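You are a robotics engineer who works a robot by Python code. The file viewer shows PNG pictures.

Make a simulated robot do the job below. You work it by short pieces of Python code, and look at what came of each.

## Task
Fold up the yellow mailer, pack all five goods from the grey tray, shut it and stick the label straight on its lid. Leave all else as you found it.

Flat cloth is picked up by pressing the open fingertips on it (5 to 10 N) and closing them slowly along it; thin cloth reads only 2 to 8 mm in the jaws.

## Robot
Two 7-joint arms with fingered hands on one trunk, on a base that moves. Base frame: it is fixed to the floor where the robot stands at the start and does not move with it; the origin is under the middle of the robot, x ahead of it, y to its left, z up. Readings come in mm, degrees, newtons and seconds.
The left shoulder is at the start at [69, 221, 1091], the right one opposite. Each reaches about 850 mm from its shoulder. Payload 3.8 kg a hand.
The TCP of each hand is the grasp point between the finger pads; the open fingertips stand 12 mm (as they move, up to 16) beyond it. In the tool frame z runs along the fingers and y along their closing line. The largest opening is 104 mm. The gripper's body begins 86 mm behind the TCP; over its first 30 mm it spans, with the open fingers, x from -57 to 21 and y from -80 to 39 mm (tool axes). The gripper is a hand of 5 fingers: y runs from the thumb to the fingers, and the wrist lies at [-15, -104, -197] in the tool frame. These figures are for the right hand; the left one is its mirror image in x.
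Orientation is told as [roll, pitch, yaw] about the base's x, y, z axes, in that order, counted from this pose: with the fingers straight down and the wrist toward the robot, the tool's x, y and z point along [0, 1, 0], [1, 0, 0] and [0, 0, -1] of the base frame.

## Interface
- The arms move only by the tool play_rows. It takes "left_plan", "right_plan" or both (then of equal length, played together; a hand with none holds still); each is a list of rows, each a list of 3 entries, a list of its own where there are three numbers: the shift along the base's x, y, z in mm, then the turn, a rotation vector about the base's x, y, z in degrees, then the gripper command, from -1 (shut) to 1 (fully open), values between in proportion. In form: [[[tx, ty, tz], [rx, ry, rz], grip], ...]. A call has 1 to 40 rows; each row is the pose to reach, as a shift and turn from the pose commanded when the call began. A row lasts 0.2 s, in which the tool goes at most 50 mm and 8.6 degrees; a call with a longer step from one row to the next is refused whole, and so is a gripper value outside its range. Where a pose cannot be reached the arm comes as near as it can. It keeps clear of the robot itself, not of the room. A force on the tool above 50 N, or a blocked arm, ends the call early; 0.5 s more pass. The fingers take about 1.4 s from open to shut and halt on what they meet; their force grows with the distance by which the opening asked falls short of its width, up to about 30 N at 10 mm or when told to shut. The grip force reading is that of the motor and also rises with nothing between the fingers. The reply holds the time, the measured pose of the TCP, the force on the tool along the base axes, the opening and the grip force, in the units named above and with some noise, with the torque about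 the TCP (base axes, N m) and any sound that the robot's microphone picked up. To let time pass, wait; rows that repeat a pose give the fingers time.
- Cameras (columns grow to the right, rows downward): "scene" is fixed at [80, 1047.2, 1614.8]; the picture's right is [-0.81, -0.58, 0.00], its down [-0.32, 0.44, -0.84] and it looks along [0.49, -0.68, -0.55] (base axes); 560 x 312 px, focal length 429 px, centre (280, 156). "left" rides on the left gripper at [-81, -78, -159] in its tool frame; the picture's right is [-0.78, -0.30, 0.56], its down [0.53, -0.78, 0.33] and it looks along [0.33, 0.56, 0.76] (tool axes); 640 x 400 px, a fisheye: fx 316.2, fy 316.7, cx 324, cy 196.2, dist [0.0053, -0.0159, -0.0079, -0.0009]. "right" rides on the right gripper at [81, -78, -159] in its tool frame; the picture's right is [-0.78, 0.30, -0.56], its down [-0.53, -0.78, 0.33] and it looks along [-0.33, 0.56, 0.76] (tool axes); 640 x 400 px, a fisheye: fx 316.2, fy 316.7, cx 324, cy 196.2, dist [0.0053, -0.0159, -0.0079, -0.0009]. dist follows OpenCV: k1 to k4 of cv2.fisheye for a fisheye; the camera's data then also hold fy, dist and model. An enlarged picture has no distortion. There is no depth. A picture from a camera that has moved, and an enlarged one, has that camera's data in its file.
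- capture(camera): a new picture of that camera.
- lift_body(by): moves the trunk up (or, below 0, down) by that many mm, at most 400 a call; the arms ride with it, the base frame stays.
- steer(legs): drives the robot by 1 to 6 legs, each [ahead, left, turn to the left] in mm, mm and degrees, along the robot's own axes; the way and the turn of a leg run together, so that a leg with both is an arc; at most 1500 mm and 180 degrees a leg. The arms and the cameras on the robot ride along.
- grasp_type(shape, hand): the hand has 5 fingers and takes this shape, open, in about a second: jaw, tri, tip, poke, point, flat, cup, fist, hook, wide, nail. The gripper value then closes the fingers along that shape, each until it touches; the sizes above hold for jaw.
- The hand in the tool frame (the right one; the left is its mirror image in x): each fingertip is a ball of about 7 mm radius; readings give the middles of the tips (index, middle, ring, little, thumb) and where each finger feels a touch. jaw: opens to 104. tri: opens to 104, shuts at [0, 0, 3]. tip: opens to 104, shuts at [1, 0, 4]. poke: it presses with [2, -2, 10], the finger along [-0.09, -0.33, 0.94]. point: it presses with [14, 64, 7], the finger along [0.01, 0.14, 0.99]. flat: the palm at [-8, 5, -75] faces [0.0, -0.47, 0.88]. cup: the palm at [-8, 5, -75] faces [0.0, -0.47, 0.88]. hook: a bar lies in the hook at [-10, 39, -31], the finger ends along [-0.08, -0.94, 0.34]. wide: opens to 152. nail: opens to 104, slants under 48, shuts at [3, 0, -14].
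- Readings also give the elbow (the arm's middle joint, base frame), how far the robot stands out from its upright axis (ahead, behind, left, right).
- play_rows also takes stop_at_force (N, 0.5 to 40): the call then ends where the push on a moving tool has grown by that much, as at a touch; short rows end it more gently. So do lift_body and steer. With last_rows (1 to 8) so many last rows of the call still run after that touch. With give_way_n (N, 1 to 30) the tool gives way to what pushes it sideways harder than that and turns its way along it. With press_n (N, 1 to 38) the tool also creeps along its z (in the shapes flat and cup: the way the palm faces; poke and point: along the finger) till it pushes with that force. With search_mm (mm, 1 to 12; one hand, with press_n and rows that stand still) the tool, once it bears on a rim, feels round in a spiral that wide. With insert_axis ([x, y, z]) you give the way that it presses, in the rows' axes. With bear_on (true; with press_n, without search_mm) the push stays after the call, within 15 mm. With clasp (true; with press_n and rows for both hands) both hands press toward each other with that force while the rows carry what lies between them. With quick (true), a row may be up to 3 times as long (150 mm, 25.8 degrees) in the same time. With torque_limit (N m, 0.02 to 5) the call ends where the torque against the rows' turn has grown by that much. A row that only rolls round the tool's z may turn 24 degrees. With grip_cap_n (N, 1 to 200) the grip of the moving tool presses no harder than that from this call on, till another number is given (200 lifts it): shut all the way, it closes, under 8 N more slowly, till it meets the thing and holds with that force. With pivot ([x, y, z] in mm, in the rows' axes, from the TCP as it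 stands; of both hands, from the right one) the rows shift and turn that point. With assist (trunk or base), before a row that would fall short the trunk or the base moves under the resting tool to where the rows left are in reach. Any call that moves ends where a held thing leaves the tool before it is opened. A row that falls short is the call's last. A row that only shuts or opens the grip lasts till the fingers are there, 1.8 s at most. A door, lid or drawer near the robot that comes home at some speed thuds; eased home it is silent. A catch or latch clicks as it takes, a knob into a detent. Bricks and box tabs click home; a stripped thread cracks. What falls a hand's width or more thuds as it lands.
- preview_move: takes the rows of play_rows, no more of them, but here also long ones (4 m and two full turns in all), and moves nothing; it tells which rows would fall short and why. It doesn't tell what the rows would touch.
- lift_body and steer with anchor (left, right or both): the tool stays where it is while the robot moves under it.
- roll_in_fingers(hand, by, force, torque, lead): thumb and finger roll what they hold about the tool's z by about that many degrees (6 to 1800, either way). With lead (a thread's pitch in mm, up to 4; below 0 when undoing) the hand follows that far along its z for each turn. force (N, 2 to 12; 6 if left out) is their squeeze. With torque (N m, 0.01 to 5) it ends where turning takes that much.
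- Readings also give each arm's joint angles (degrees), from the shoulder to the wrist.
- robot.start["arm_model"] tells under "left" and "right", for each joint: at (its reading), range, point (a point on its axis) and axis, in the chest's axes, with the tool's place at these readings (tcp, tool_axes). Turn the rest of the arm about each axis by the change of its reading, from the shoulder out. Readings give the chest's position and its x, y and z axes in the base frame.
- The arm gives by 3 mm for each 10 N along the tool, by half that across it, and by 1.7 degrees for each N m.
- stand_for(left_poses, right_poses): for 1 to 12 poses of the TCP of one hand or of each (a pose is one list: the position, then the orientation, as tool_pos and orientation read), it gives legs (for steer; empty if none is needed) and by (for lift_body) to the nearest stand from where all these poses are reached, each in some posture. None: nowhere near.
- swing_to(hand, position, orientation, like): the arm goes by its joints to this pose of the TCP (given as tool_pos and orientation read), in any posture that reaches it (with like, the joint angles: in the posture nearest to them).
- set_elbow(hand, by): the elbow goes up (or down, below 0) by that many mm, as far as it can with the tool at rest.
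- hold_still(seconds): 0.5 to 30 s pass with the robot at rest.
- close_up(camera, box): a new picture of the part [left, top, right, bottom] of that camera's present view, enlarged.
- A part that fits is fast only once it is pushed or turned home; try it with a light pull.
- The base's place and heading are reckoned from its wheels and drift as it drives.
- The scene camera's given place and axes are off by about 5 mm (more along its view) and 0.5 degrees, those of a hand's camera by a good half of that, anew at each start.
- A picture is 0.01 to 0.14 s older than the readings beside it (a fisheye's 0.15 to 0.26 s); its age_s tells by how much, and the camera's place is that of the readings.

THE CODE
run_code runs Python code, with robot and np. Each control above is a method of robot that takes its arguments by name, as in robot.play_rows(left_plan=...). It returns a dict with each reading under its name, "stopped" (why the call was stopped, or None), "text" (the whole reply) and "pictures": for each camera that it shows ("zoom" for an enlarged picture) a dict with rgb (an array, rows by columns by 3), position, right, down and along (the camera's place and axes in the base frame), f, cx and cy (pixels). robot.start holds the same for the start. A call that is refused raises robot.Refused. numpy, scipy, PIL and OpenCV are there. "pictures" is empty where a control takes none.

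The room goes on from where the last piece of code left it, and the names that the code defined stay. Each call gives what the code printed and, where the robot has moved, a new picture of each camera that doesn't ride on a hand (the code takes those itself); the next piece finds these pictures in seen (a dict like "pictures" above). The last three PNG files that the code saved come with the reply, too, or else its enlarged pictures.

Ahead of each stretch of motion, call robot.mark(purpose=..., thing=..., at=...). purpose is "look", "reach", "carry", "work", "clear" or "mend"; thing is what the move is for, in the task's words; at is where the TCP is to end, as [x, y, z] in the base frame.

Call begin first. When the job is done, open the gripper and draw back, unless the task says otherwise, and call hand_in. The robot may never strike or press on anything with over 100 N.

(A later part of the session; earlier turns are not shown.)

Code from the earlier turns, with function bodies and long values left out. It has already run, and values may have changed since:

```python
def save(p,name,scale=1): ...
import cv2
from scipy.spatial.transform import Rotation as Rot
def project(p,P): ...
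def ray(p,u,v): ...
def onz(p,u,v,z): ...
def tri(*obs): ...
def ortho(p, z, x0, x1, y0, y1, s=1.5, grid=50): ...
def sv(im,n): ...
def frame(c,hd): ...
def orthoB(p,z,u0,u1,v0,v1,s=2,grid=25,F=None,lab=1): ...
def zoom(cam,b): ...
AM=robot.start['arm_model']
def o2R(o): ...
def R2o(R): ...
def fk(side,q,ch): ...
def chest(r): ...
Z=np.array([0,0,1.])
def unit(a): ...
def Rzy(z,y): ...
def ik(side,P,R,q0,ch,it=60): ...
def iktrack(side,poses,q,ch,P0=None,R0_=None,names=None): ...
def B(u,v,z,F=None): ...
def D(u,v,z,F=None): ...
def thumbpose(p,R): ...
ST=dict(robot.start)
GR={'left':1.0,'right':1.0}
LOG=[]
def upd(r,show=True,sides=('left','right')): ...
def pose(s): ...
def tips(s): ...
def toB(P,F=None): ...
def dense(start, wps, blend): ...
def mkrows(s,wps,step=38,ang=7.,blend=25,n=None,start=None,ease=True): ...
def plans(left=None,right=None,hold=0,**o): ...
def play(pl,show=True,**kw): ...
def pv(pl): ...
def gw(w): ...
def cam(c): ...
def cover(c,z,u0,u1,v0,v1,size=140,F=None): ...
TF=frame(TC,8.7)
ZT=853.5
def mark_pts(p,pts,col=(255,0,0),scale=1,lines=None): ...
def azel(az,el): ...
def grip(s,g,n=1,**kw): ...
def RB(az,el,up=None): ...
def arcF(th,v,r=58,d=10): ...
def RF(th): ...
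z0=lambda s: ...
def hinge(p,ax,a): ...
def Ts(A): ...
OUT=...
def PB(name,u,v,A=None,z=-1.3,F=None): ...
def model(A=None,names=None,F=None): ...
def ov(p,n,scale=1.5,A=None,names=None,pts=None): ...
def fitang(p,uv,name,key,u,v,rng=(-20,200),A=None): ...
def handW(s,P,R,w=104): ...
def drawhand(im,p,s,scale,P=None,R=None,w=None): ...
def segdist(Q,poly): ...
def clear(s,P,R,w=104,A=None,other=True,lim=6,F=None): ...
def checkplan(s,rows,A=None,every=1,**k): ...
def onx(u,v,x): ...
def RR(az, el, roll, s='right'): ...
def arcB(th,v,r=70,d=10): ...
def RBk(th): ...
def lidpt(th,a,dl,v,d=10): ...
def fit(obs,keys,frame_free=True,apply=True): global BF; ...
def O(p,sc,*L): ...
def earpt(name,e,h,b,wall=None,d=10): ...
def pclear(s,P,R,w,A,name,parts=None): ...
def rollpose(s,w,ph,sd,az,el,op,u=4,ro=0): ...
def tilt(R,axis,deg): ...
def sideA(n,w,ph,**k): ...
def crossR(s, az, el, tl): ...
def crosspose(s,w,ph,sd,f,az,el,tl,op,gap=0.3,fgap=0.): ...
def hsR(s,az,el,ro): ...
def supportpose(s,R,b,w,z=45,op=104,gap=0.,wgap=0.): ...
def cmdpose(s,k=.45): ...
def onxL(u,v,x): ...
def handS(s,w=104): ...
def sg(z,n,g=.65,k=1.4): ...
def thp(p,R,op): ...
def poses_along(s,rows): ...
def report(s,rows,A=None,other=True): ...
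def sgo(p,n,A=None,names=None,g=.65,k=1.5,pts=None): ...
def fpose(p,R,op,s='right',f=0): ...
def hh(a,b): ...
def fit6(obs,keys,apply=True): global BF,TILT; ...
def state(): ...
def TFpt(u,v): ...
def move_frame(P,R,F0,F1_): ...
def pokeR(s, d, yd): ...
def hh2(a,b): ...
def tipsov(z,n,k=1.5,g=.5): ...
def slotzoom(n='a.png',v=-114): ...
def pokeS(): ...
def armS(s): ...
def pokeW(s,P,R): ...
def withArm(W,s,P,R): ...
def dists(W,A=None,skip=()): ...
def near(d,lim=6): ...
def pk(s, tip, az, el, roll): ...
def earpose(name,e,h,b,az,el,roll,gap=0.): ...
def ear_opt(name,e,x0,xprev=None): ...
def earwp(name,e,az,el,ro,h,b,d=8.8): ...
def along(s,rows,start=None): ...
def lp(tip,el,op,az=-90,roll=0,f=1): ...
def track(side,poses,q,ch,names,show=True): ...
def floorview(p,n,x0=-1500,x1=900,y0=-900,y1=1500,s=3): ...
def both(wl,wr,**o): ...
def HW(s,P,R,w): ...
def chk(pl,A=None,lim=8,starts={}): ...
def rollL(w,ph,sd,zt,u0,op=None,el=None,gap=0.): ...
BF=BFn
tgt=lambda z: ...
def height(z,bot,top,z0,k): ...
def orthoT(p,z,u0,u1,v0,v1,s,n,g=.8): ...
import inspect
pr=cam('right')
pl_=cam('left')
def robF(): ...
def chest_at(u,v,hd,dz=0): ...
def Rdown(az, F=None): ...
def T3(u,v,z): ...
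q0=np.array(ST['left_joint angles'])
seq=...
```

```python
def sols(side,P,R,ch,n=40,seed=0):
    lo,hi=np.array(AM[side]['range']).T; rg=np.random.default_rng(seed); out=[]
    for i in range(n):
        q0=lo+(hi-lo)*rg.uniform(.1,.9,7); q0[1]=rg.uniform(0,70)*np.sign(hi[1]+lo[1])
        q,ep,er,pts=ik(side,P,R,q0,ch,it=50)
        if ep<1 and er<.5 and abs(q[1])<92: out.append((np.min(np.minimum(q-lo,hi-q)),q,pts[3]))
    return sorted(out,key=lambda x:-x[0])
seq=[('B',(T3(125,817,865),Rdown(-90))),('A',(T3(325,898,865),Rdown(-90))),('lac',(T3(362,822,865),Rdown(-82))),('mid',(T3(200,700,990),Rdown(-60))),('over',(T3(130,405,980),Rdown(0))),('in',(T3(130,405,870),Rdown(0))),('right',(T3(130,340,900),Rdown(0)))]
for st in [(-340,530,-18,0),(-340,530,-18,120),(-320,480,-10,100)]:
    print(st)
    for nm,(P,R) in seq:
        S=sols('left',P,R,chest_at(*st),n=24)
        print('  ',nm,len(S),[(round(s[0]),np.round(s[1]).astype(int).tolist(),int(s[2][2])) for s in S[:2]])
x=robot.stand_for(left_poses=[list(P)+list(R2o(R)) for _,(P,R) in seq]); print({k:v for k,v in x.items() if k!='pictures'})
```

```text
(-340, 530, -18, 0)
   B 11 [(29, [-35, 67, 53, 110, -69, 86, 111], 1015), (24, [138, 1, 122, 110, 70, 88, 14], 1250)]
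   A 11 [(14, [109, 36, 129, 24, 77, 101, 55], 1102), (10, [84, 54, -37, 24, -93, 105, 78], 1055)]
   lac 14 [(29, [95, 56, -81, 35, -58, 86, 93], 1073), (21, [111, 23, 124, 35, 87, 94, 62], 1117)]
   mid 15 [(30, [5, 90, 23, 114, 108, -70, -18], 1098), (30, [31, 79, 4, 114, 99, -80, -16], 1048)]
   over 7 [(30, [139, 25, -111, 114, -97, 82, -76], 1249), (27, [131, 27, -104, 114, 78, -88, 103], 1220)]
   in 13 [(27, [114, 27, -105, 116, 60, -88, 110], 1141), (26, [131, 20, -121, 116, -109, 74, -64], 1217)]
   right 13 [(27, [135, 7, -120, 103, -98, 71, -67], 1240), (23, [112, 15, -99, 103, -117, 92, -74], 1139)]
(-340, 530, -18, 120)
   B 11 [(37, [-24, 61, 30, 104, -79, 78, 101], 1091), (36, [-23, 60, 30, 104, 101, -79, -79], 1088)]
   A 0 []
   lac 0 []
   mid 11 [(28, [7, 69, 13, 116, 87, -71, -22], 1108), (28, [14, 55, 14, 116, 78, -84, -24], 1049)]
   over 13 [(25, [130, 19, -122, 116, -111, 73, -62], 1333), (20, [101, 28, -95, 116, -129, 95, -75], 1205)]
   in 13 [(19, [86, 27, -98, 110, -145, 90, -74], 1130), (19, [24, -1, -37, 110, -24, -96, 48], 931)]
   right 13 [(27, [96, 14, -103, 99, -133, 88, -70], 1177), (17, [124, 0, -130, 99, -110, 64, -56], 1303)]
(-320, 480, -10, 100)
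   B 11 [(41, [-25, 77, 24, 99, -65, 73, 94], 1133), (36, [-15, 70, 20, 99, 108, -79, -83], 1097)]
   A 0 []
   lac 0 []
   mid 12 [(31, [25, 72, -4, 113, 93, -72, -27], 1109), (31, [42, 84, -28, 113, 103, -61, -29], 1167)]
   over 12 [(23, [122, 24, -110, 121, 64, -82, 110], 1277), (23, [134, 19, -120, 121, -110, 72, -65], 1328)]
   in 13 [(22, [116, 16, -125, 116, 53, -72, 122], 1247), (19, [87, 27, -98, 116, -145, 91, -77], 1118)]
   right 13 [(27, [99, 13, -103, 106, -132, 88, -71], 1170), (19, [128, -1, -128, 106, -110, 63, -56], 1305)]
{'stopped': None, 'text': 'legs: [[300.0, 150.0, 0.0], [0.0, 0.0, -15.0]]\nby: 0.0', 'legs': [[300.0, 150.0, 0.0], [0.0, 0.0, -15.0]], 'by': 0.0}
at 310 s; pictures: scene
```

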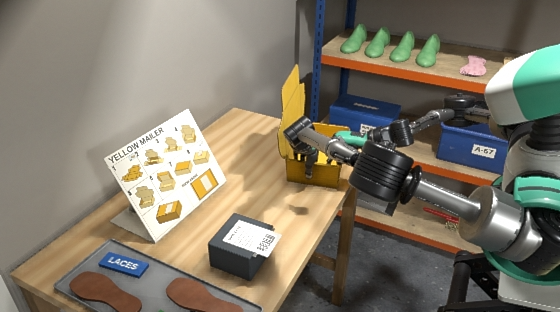

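```python
PR,RRt=pose('right'); PL,RL=pose('left')
RF=robF(); rest=RF[0]+500*RF[1]-300*RF[2]+1010*Z
F1=frame(TFpt(130,405)[:2],8.7)
P1,R1=move_frame(PL,RL,BF,F1)
print(P1,R2o(R1),rest)
wr=[(PR+D(-4,-14,48),RRt),(PR+D(-40,-110,85),RRt),(rest,RRt)]
rr=mkrows('right',wr,step=40)
rl=mkrows('left',[(P1,R1)],step=24,n=len(rr)-3)
rl=[[[0,0,0],[0,0,0],-1]]*3+rl
rr+= [rr[-1]]*(len(rl)-len(rr))
pl={'left_plan':rl,'right_plan':rr}
for i,(a,b) in enumerate(zip(along('left',rl),along('right',rr))):
    Wr=HW('right',*b); print(i,near(dists(Wr),10) if i<4 else '',hh2(HW('left',*a),Wr))
pv(pl)
```

```text
[591.67065906 369.61121679 890.1       ] [  0.          0.3       -82.8000274] [ 533.25075502 -105.20005344 1010.        ]
0 {'efl': (7.8, 'tip'), 'wl': (8.4, 'tip'), 'il': (2.9, 'tip')} (14.9, 'i3', 'm')
1 {} (25.8, 'i3', 'tip')
2 {} (48.9, 'i3', 'tip')
3 {} (89.0, 'i3', 'tip')
4  (143.0, 'i3', 'tip')
5  (198.5, 'i3', 'tip')
6  (254.7, 'i3', 'tip')
7  (311.3, 'i3', 'tip')
8  (350.6, 'i3', 'tip')
9  (372.5, 'i3', 'tip')
10  (394.5, 'i3', 'tip')
11  (416.6, 'i3', 'tip')
12  (427.6, 'i3', 'tip')
rows 13 every row is in reach
left fingertips at the last pose, as now bent (base frame): [[586.0, 356.0, 885.0], [603.0, 358.0, 886.0], [619.0, 359.0, 889.0], [634.0, 362.0, 902.0], [589.0, 378.0, 887.0]]
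right fingertips at the last pose, as now bent (base frame): [[534.0, -104.0, 1008.0], [514.0, -127.0, 1049.0], [511.0, -145.0, 1052.0], [510.0, -158.0, 1054.0], [514.0, -111.0, 1046.0]]
at 310 s; pictures: scene
```

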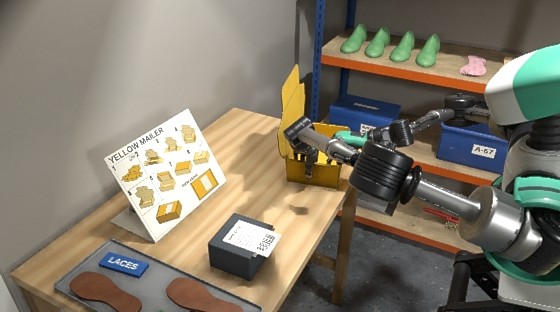

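```python
robot.mark(purpose='carry',thing='yellow mailer',at=np.round(P1).tolist())
Fold=BF
play(pl,grip_cap_n=16)
PL2,RL2=pose('left'); dh=R2o(RL2)[2]-R2o(RL)[2]
Q=Rot.from_euler('z',dh,degrees=True).as_matrix()
c=PL2+Q@(Fold[0]-PL); BF=frame(c[:2],np.degrees(np.arctan2(Fold[1][1],Fold[1][0]))+dh); print(BF,toB(BF[0],TF))
import time; time.sleep(.3)
pL=cam('left'); pR=cam('right'); sgo(pL,'a.png'); sgo(pR,'b.png')
```

```text
t 314.0 stopped: None | left joints allow a turn about the tool's z of: [20.0, -50.0] / right joints allow a turn about the tool's z of: [120.0, -10.0]
  L [591.6, 368.1, 888.6] [0.1, 0.3, -83.0] F [0.4, 0.8, -1.1] w 11.2 g 15.7 elb [ 270.  502. 1134.] q [114, 29, -118, 53, -31, 71, 98]
     left_touch [[-7.0, 9.1, 3.2], [10.2, 7.2, 1.6], [27.4, 5.9, 0.5], None, [-1.0, -0.3, 1.5]]
  R [534.5, -105.5, 1011.5] [11.2, -25.9, 7.5] F [-0.1, 0.2, -0.2] w 0.0 g 0.0 elb [ 103. -386. 1121.] q [76, 102, -57, 135, 60, -37, 57]
(array([603.13187648, 245.59704911,   0.        ]), array([0.98901579, 0.14780988, 0.        ]), array([-0.14780988,  0.98901579,  0.        ])) [ 129.3  403.5 -853.5]
at 314 s; pictures: scene, a.png, b.png
```

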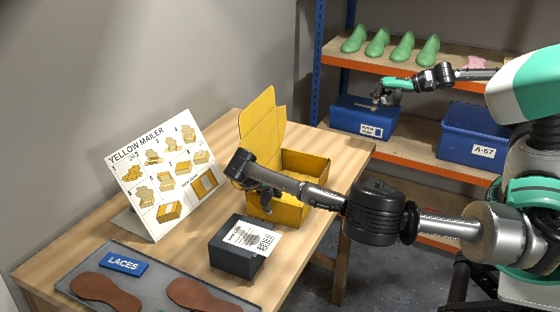

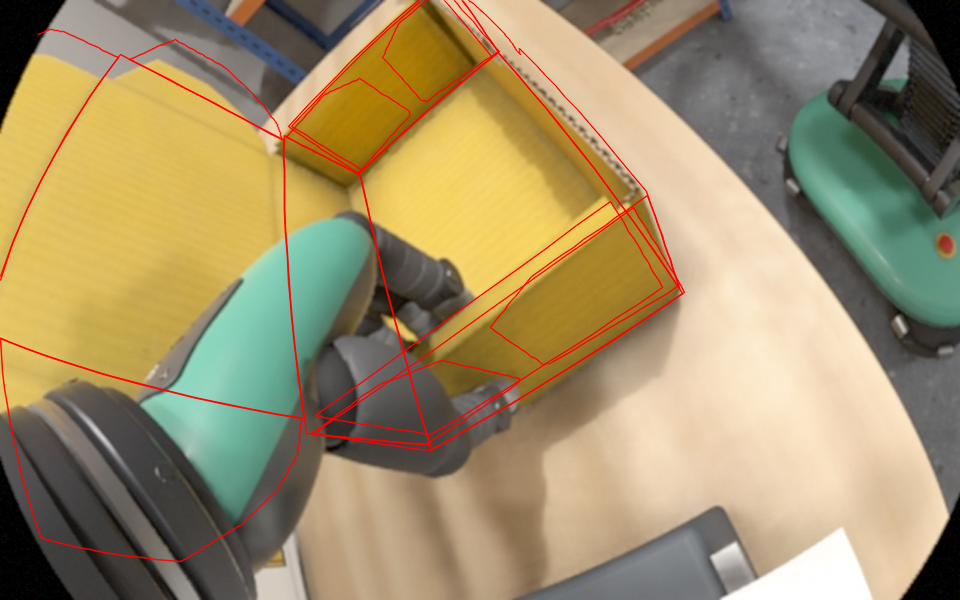

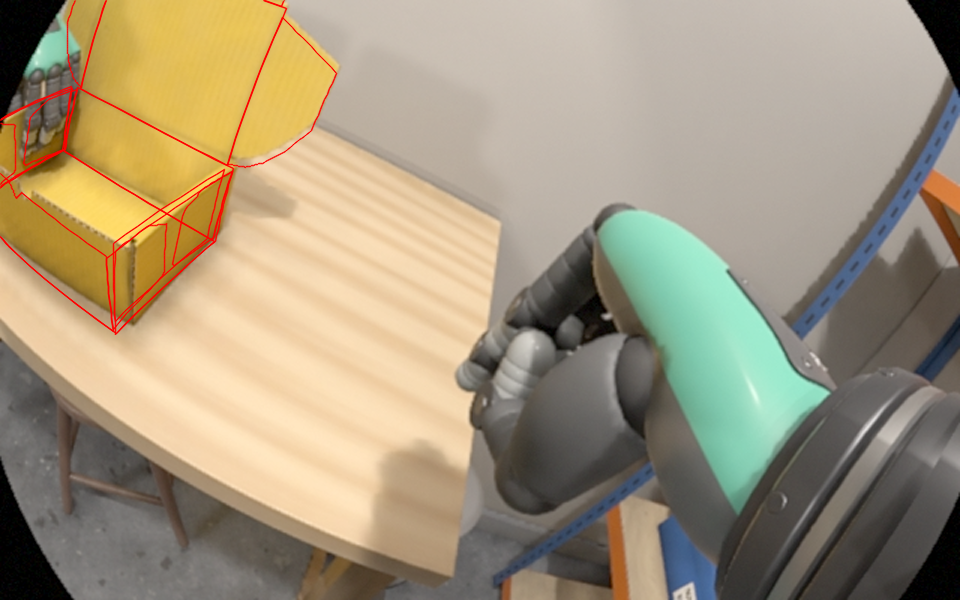

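```python
ps=cam('scene')
for z in (500,700,851,1000,1100): print(z,toB(onz(ps,3,280,z),TF),toB(onz(ps,18,311,z),TF))
sv(cv2.resize(pr['rgb'][0:110,0:200],None,fx=5,fy=5,interpolation=cv2.INTER_CUBIC),'a.png')
for px in [(80,5),(100,2),(60,15)]:
    d=ray(pr,*px); print(px,toB(pr['position'],TF),np.round([d@TF[1],d@TF[2],d[2]],2))
z=zoom('scene',[0,200,200,312]); sg(z,'b.png',g=1,k=1.6)
pR=cam('right'); sgo(pR,'c.png')
```

```text
500 [ 981.1  836.5 -353.5] [ 827.8  893.1 -353.5]
700 [ 757.2  915.2 -153.5] [ 631.5  961.7 -153.5]
851 [588.3 974.6  -2.5] [ 483.2 1013.4   -2.5]
1000 [ 421.5 1033.2  146.5] [ 337.  1064.4  146.5]
1100 [ 309.6 1072.5  246.5] [ 238.8 1098.7  246.5]
Traceback (most recent call last):
  File "code175", line 5, in <module>
    d=ray(pr,*px); print(px,toB(pr['position'],TF),np.round([d@TF[1],d@TF[2],d[2]],2))
                                                                             ~^^^
IndexError: tuple index out of range
at 314 s; pictures: a.png
```

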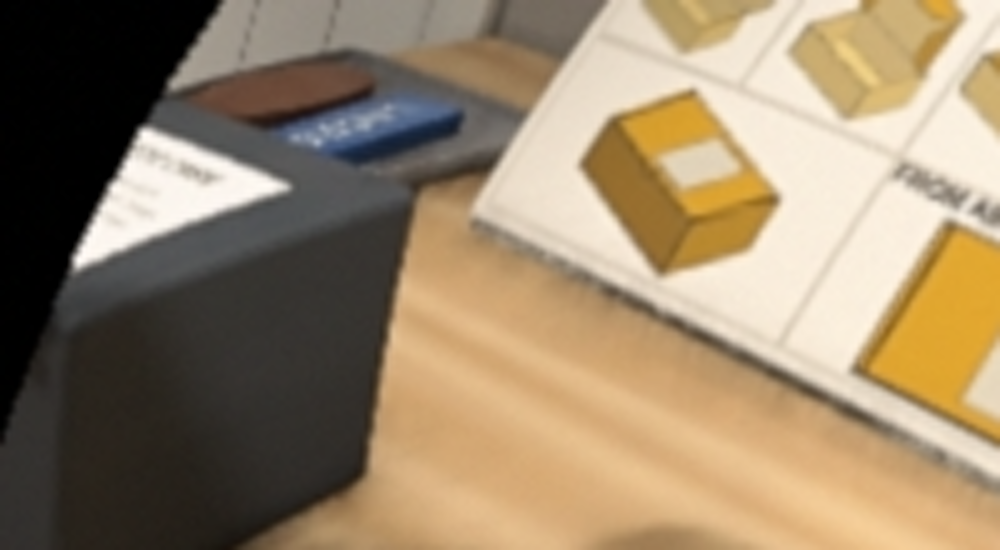

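```python
STAND=(-340,530,-18)
Fs=frame(TFpt(*STAND[:2])[:2],8.7+STAND[2]); RF=robF()
Ph,Rh=move_frame(T3(150,815,1005),Rdown(-88),Fs,RF)
PL,RL=pose('left')
rows=[[[0,0,0],[0,0,0],gw(24)]]
GR['left']=gw(24)
rows+=mkrows('left',[(PL+Z*85,RL,gw(40)),(PL+Z*110+D(-60,70,0),None,gw(55)),(Ph,Rh,gw(70))],step=42)
pl={'left_plan':rows}
if chk(pl,lim=5):
    robot.mark(purpose='clear',thing='yellow mailer',at=np.round(Ph).tolist())
    play(pl,grip_cap_n=200)
    robot.hold_still(seconds=.5) if False else time.sleep(.3)
    pL=cam('left'); pR=cam('right'); sgo(pL,'a.png'); sgo(pR,'b.png')
else: GR['left']=-1
```

```text
0 {'left': {'ebl': (4.6, 'm0'), 'il': (1.4, 'i0')}} 
1 {'left': {'il': (3.4, 'i0')}} 
13 rows: every row is in reach
t 318.0 stopped: None | left joints allow a turn about the tool's z of: [50.0, -50.0]
  L [303.5, 591.7, 1005.2] [0.4, 0.2, -61.3] F [0.3, 0.3, -0.3] w 70.6 g 0.0 elb [ -32.  630. 1069.] q [148, 101, -112, 103, -59, 97, 123]
  R [534.2, -105.4, 1011.5] [11.2, -25.9, 7.5] F [-0.1, 0.9, -0.2] w 0.0 g 0.1 elb [ 106. -385. 1116.] q [81, 102, -62, 135, 59, -38, 56]
at 318 s; pictures: scene, a.png, b.png
```

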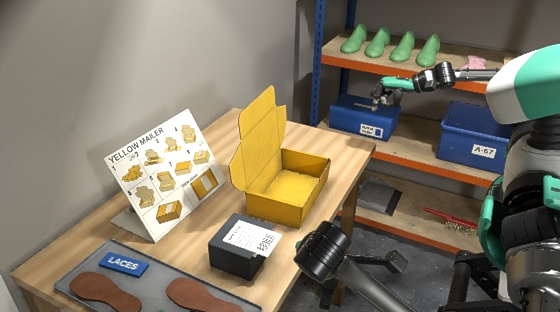

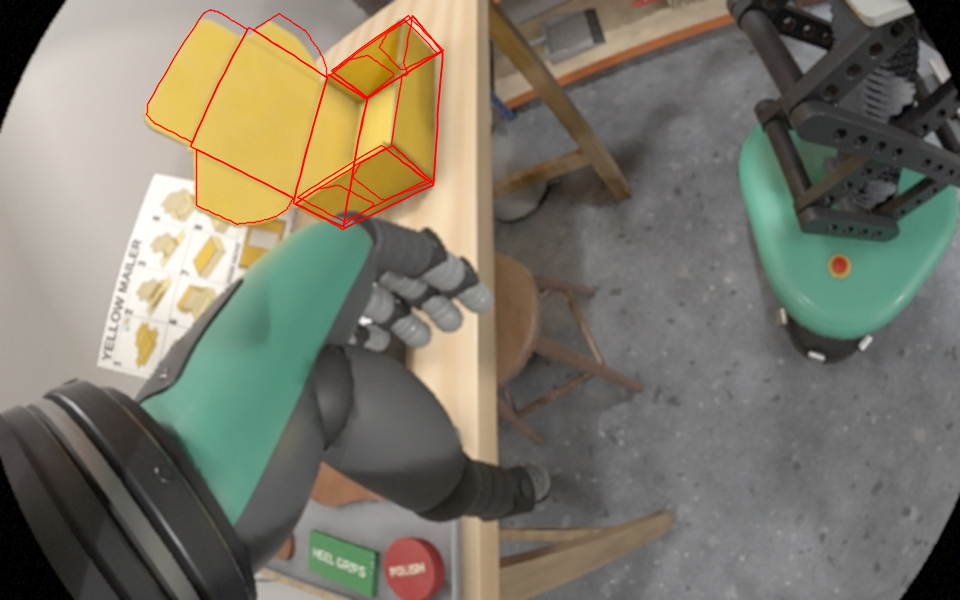

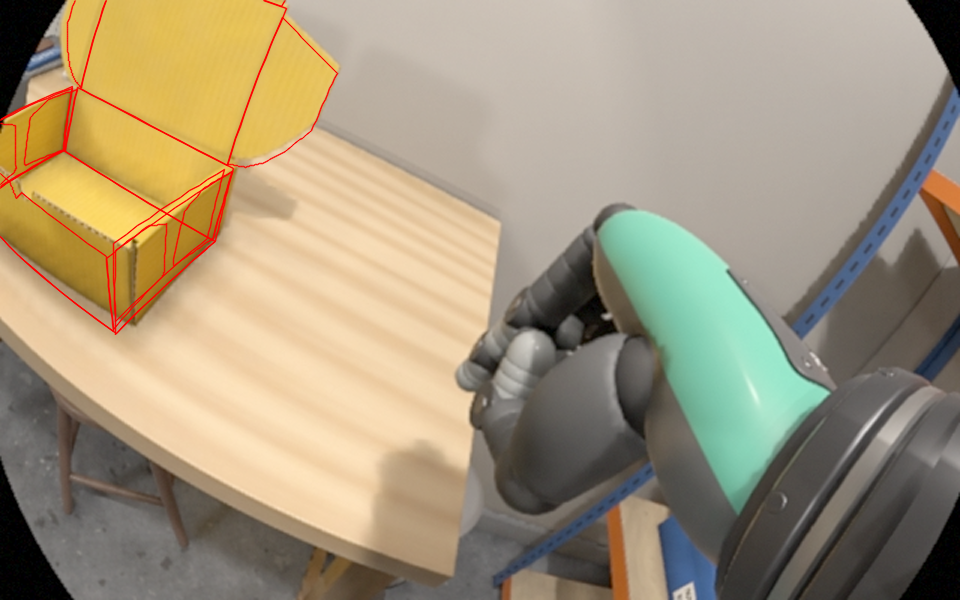

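```python
for nm,px in [('stool1',(641,389)),('stool2',(594,293)),('stool3',(542,441)),('legL',(672,520)),('legR',(627,197))]:
    print(nm,toB(onz(pL,px[0]/1.5,px[1]/1.5,0),TF))
RF=robF()
for nm,px,z in [('wheel',(815,358),40),('wheel',(783,318),40),('base',(745,200),180),('base',(775,290),180),('base',(830,337),150),('link',(760,110),350)]:
    print(nm,toB(onz(pL,px[0]/1.5,px[1]/1.5,z),RF))
z1=zoom('left',[180,330,320,400]); sg(z1,'a.png',g=.8,k=1.5)
ps=zoom('scene',[215,75,345,235]); sgo(ps,'b.png',g=.9,k=1.5)
orthoT(pL,870,0,350,760,980,3,'c.png');
```

```text
stool1 [  93.5  597.4 -853.5]
stool2 [ 194.7  305.9 -853.5]
stool3 [ 383.5  697.1 -853.5]
legL [  40.5  933.2 -853.5]
legR [  50.7   32.4 -853.5]
wheel [ 142.8  253.1 -813.5]
wheel [ 199.4  143.1 -813.5]
base [ 220.4 -105.2 -673.5]
base [ 211.3  120.8 -673.5]
base [ 113.   239.5 -703.5]
link [ 128.5 -203.2 -503.5]
at 318 s; pictures: a.png, b.png, c.png
```

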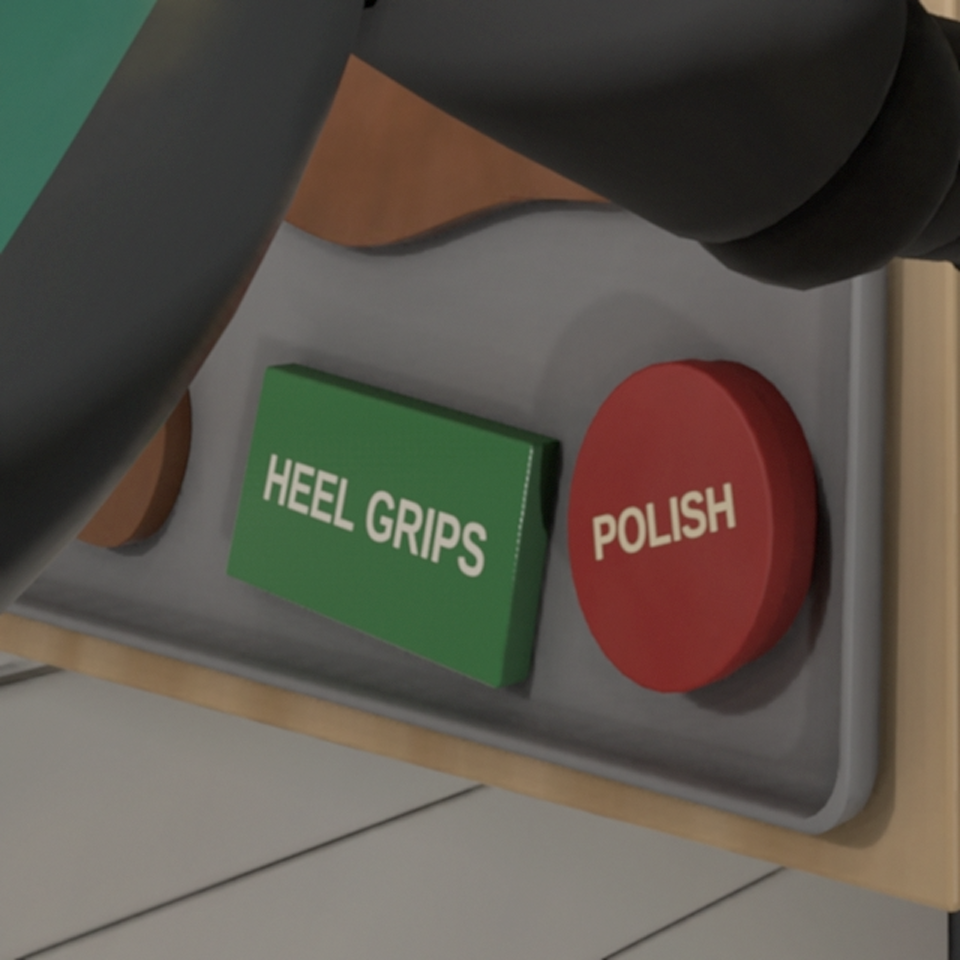

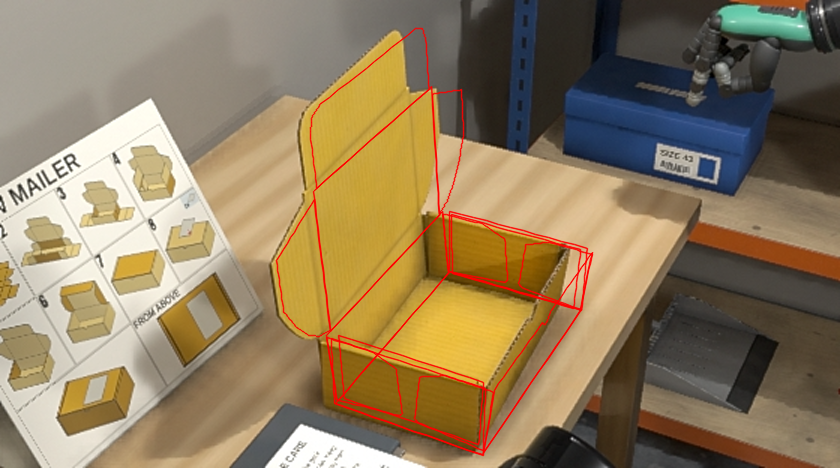

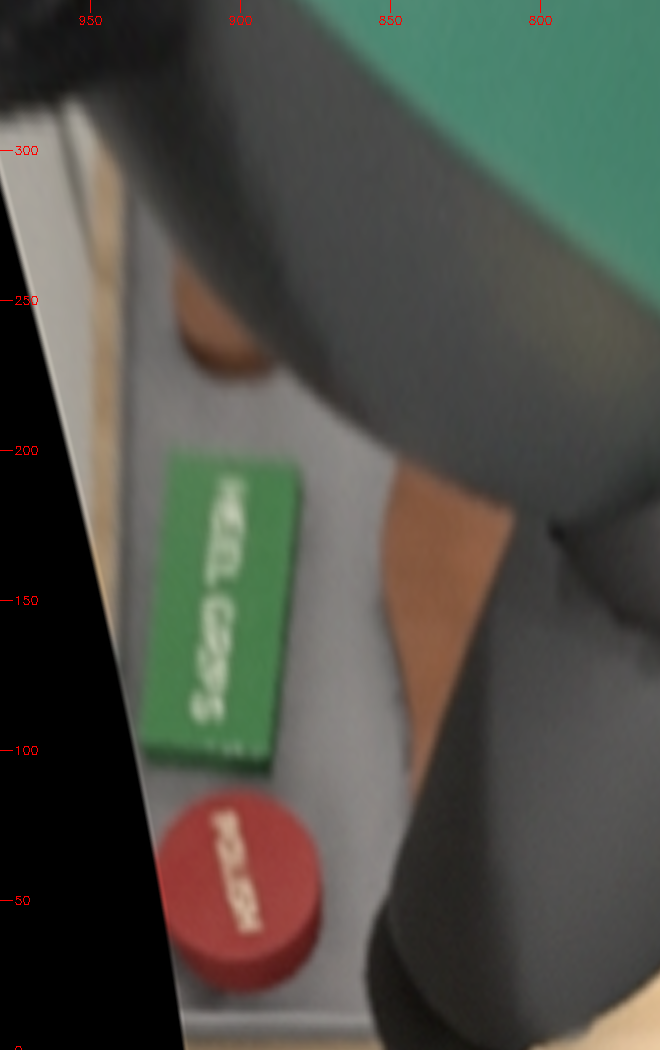

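```python
def leg_to(u,v,hd):
    RF=robF(); d=TFpt(u,v)-RF[0]; a,l=d@RF[1],d@RF[2]; th=np.radians(8.7+hd-ST['robot x, y, heading'][2])
    c,s=np.cos(-th/2),np.sin(-th/2); k=1/np.sinc(th/2/np.pi)
    return [round(k*(c*a-s*l),1),round(k*(s*a+c*l),1),round(np.degrees(th),1)]
STAND=(-330,530,-18); lg=leg_to(*STAND); print(lg)
Fs=frame(TFpt(*STAND[:2])[:2],8.7+STAND[2]); Pe,_=move_frame(*pose('left'),robF(),Fs)
robot.mark(purpose='reach',thing='insole in the grey tray',at=np.round(Pe).tolist())
upd(robot.steer(legs=[lg])); print(ST['robot x, y, heading'],toB(robF()[0],TF),toB(pose('left')[0],TF))
time.sleep(.3)
pL=cam('left'); pR=cam('right'); sgo(pL,'a.png'); sgo(pR,'b.png')
```

```text
[np.float64(134.9), np.float64(185.3), np.float64(-17.8)]
t 320.1 stopped: None | 
  L [568.6, 663.3, 1003.7] [0.1, 0.1, -79.0] F [0.9, -0.4, -0.2] w 70.6 g 0.1 elb [ 266.  802. 1068.] q [148, 101, -112, 103, -59, 97, 123]
  R [579.0, -69.7, 1011.2] [11.0, -25.9, -10.0] F [0.3, 0.0, -0.2] w 0.0 g 0.1 elb [  86. -210. 1117.] q [81, 102, -62, 135, 59, -38, 56]
[127.4, 304.9, -8.9] [-332.   534.1 -853.5] [158.3 821.7 150.2]
at 320 s; pictures: scene, a.png, b.png
```

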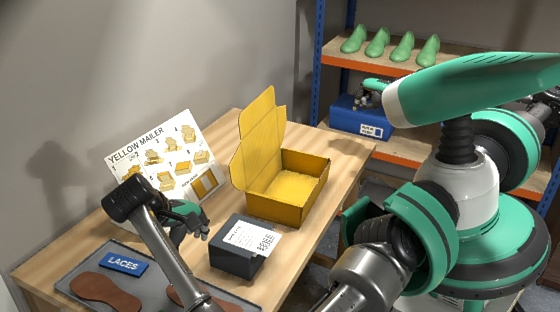

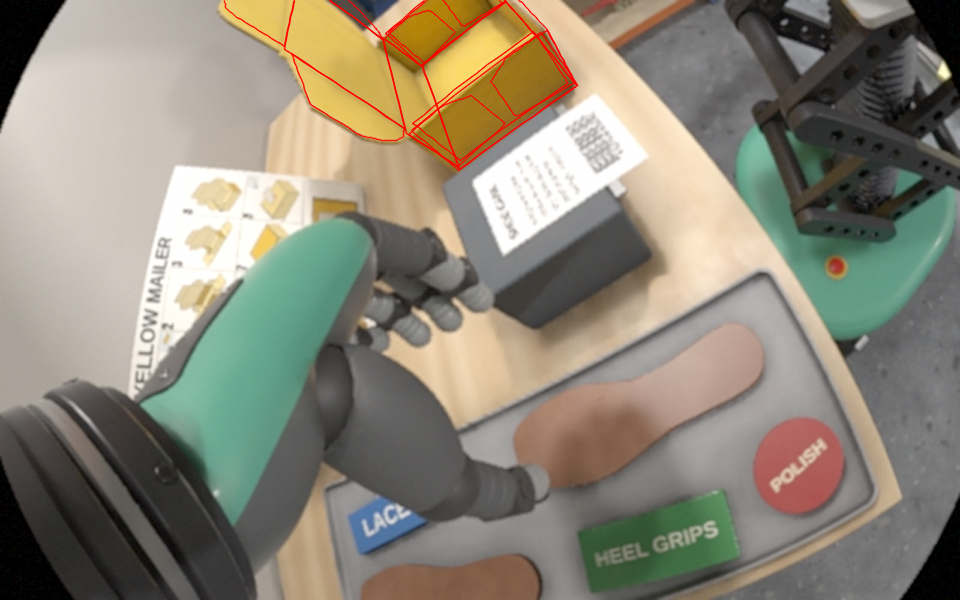

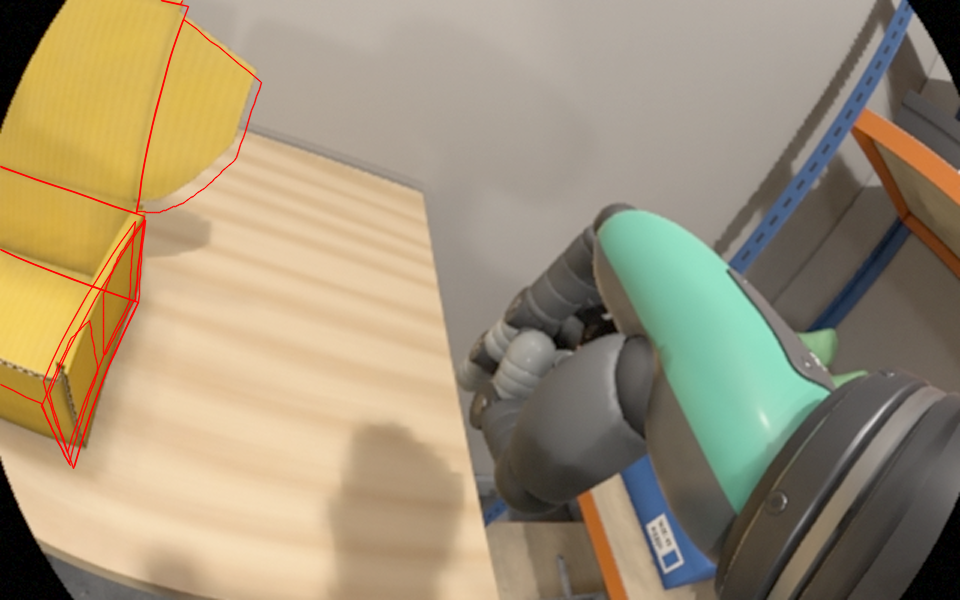

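```python
pT=pL
orthoT(pL,860,-10,480,740,980,2.2,'a.png')
zl=zoom('left',[285,50,445,210]); sg(zl,'b.png',g=1,k=1.5)
zb=zoom('left',[230,0,400,125]); sgo(zb,'c.png',g=.8,k=1.5); print(zb['rgb'].shape,zl['rgb'].shape)
zr=zoom('right',[0,100,200,330])
```

```text
(640, 640, 3) (640, 640, 3)
at 320 s; pictures: a.png, b.png, c.png
```

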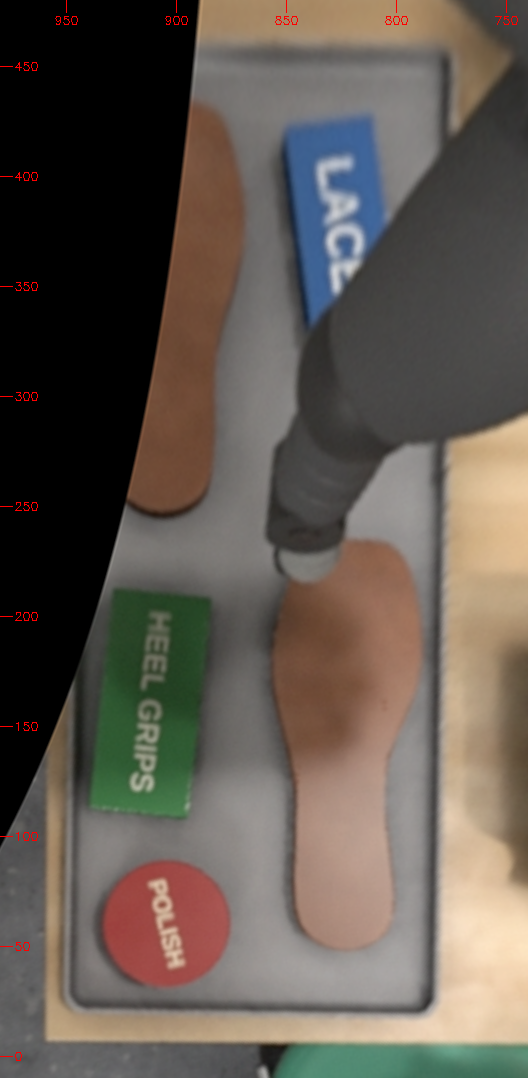

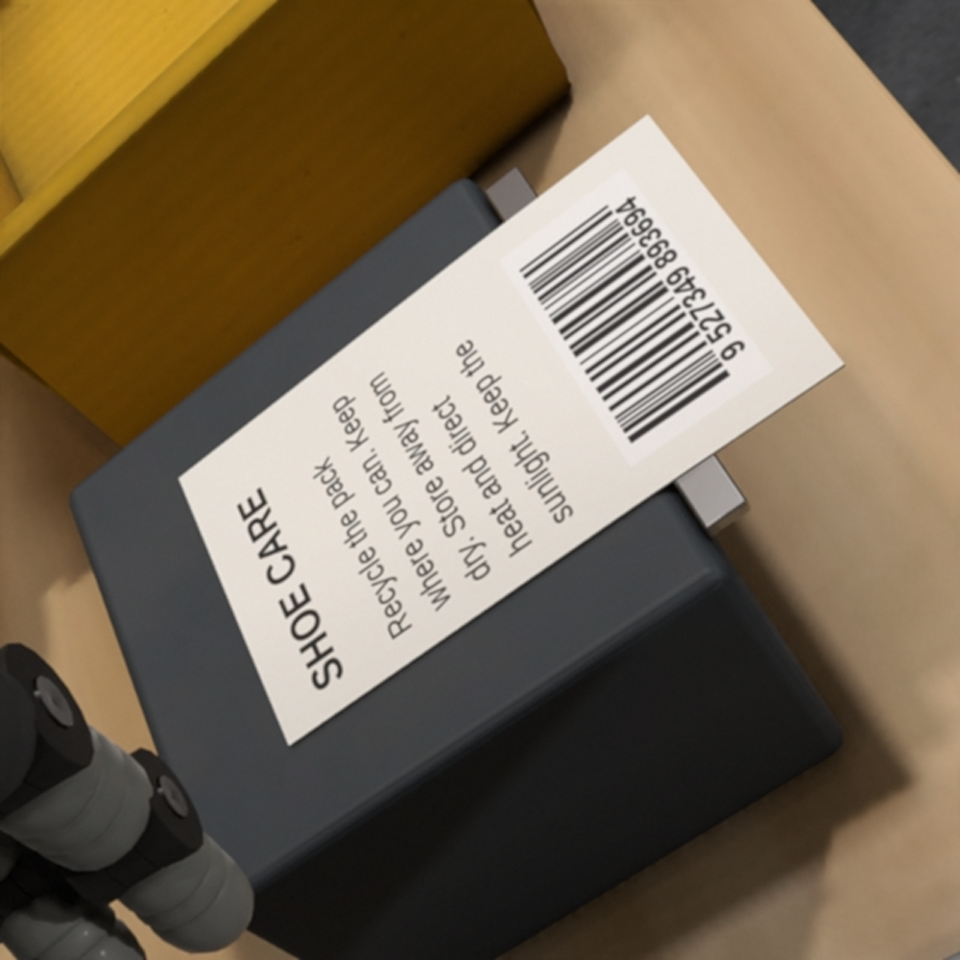

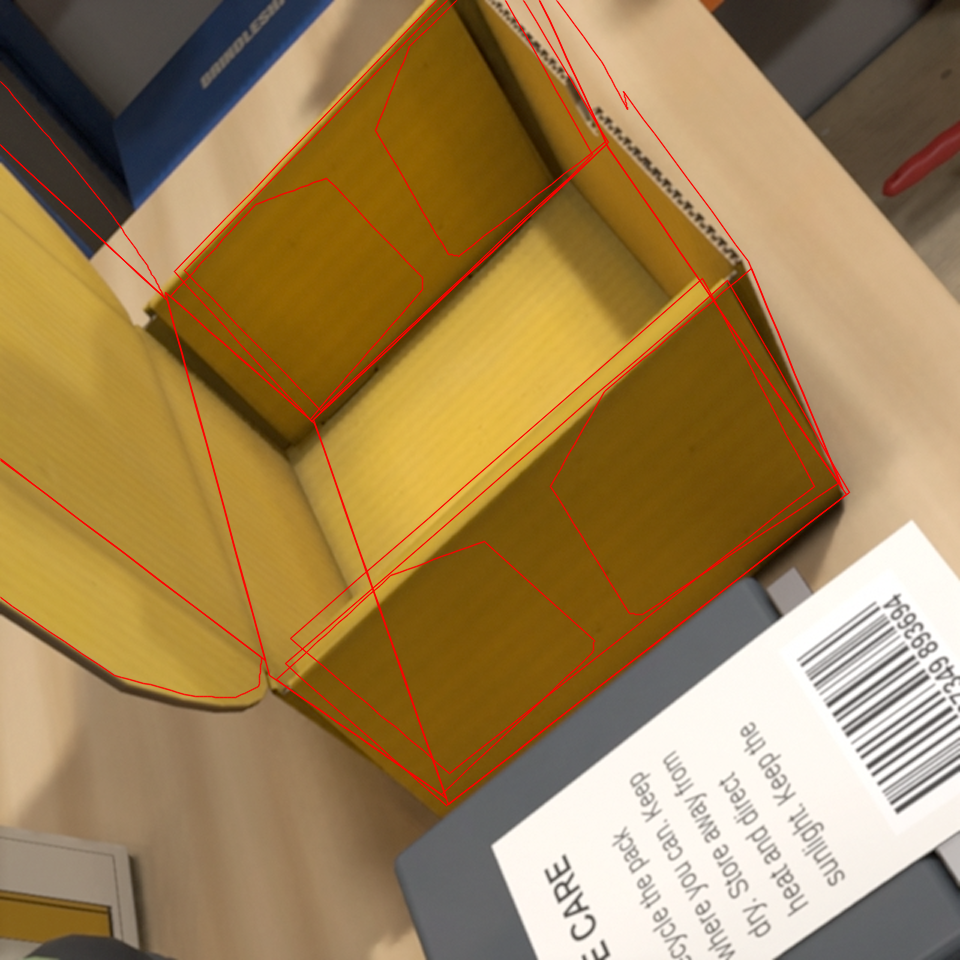

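```python
print(OUT['wl'],OUT['base'])
obs=O(zb,1.5,('base',-74.5,121,845,503,-2.5),('base',74.5,121,440,814,-2.5),('base',73.5,-112.7,290,453,0),('base',-73.5,-112.7,560,188,0),('base',74.5,-120,146,311,76),('base',74.5,120,278,692,76),('f',-149,117,745,265),('f',-139,0,592,128))
fit(obs,['f'])
sgo(zb,'a.png',g=.8,k=1.3); sgo(zr,'b.png',g=.8,k=1.3)
zi=zoom('left',[335,190,535,350]); orthoT(zi,860,30,250,770,880,4.5,'c.png',g=.9);
```

```text
[(-75.5, 120), (-75.5, 196), (75.5, 196), (75.5, 120)] [(-74.5, -120), (-74.5, 120), (74.5, 120), (74.5, -120)]
frame [613.6 249.   11.9] {'f': np.float64(82.1)} res mm [3.5 4.9 4.4 4.2 1.8 3.8 2.3 2.8]
at 320 s; pictures: a.png, b.png, c.png
```

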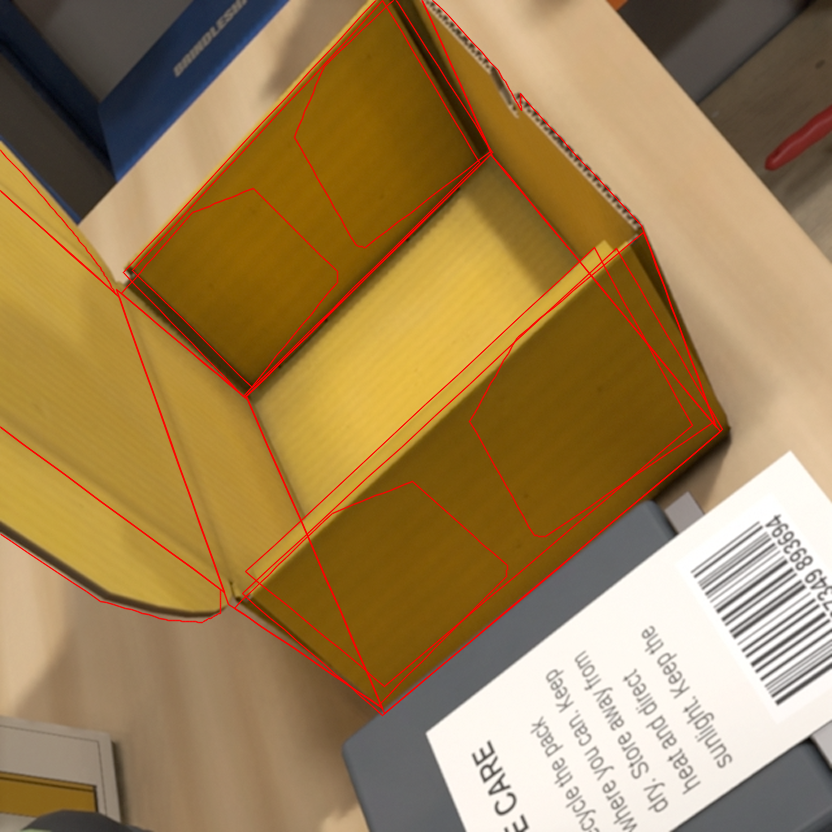

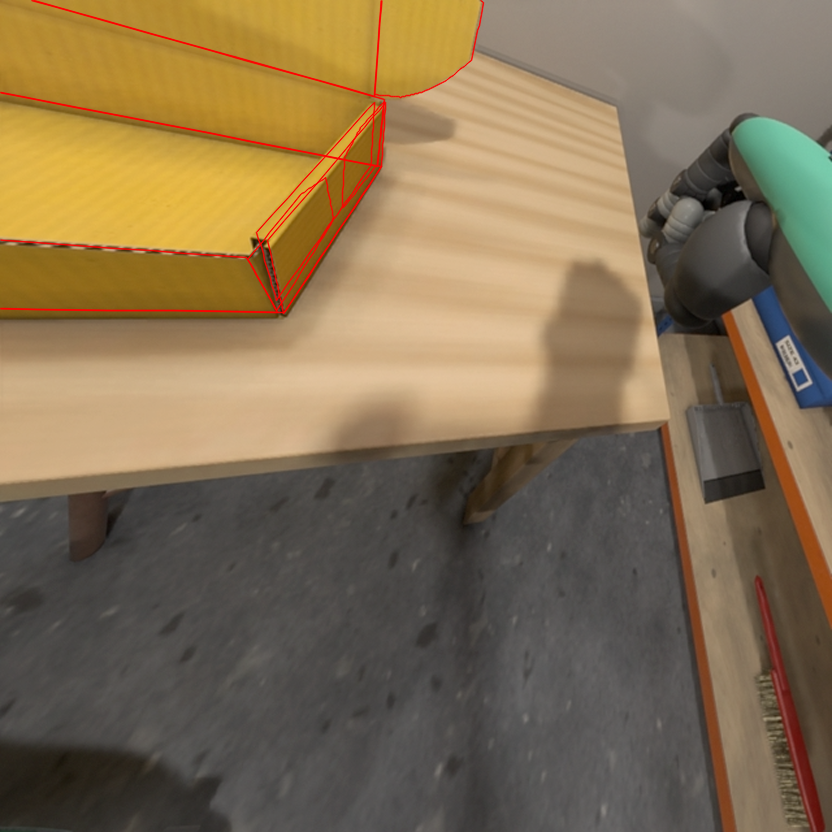

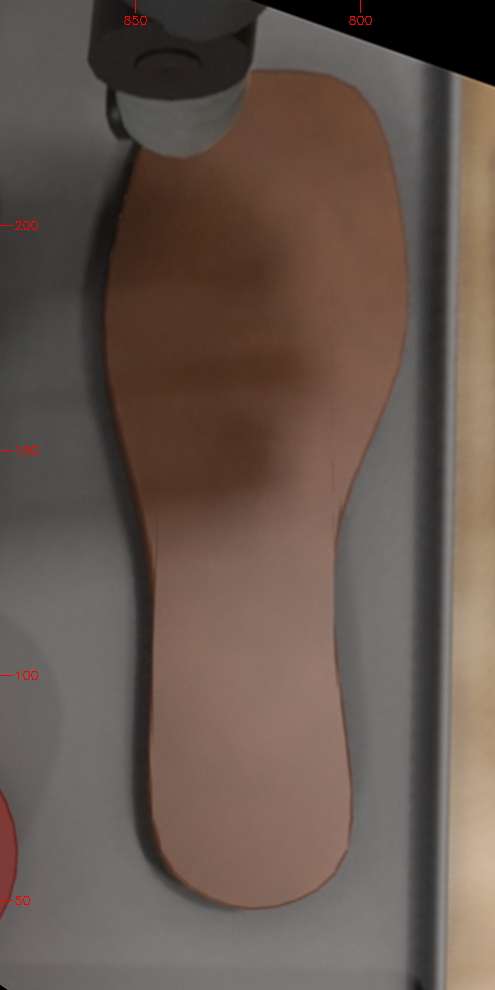

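```python
print(ST['left_fingertips'],ST['left_width'])
import re,ast
seenw={}
for t in LOG:
    if not t: continue
    for s in ('left','right'):
        m=re.search(s+r'_shape[^\n]*',t); w=re.search(s+r'_width: ?([\d.]+)',t); f=re.search(s+r'_fingertips[^\[]*(\[\[.*?\]\])',t)
        if m and 'jaw' in m.group(0) and w and f and s=='left': seenw[round(float(w.group(1))/4)*4]=f.group(1)
for k in sorted(seenw): print(k,seenw[k])
print('green',height(z1,(560,442),(533,447),854,1.5),height(z1,(528,679),(499,687),854,1.5))
print('tin',height(z1,(817,520),(772,525),854,1.5)); print('insole',height(z1,(186,470),(163,470),854,1.5))
zz=zoom('left',[225,320,385,400]); sg(zz,'a.png',g=.9,k=1.5)
zz2=zoom('left',[375,265,595,400]); sg(zz2,'b.png',g=.9,k=1.5)
```

```text
[[-5.9, 42.7, 4.3], [10.6, 41.6, 3.4], [28.4, 41.4, -0.4], [42.9, 43.5, -12.3], [-0.2, -42.2, 3.1]] 70.6
12 [[-6.7, 12.8, 4.4], [11.0, 11.4, 1.9], [28.6, 11.7, -0.2], [43.2, 13.2, -13.0], [-1.0, -5.7, 0.5]]
16 [[-6.1, 10.7, 2.8], [10.4, 14.5, 2.8], [26.5, 15.5, 1.2], [43.3, 15.6, -11.4], [-1.4, -12.5, 1.7]]
24 [[-5.9, 18.1, 4.0], [10.5, 20.7, 2.9], [27.4, 23.2, 0.0], [43.6, 18.3, -12.0], [-1.3, -11.2, 1.3]]
44 [[-5.7, 27.2, 4.2], [10.5, 29.9, 3.5], [26.4, 30.6, 0.0], [43.0, 32.3, -11.6], [-0.3, -29.7, 2.7]]
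48 [[-5.6, 30.4, 3.9], [11.2, 33.2, 4.2], [27.2, 28.7, 1.0], [42.4, 29.6, -11.7], [-2.4, -30.1, 3.1]]
56 [[-3.5, 34.0, 4.3], [10.6, 36.3, 4.2], [27.3, 36.2, 0.0], [41.9, 37.3, -11.9], [-0.3, -36.1, 3.4]]
60 [[-6.3, 37.1, 3.5], [9.8, 36.4, 4.3], [26.6, 36.5, -0.1], [43.4, 39.2, -12.2], [-0.9, -38.1, 3.2]]
64 [[-6.6, 38.2, 4.1], [10.7, 40.1, 3.1], [26.4, 40.7, -0.5], [43.4, 40.9, -12.4], [-0.3, -39.3, 2.9]]
72 [[-5.9, 42.7, 4.3], [10.6, 41.6, 3.4], [28.4, 41.4, -0.4], [42.9, 43.5, -12.3], [-0.2, -42.2, 3.1]]
76 [[-6.0, 45.5, 3.9], [11.2, 45.2, 3.8], [27.0, 46.0, -0.3], [42.1, 47.1, -14.6], [0.0, -45.9, 2.7]]
80 [[-6.1, 43.7, 4.7], [11.4, 45.9, 3.3], [28.0, 47.8, 1.0], [41.9, 47.4, -13.6], [-0.6, -43.7, 4.7]]
84 [[-7.4, 47.3, 4.6], [12.5, 48.8, 2.7], [27.4, 50.5, -0.5], [43.4, 50.3, -15.9], [1.1, -49.9, 3.1]]
96 [[-5.2, 56.2, 5.4], [11.6, 57.6, 3.8], [27.4, 51.8, 1.5], [44.1, 47.7, -14.6], [0.1, -56.1, 3.3]]
104 [[-6.0, 58.2, 4.0], [12.0, 59.3, 4.0], [27.7, 59.8, 0.3], [43.2, 56.8, -18.1], [0.0, -59.1, 2.0]]
green 8.0 8.0
tin 13.25
insole 6.25
at 320 s; pictures: a.png, b.png
```

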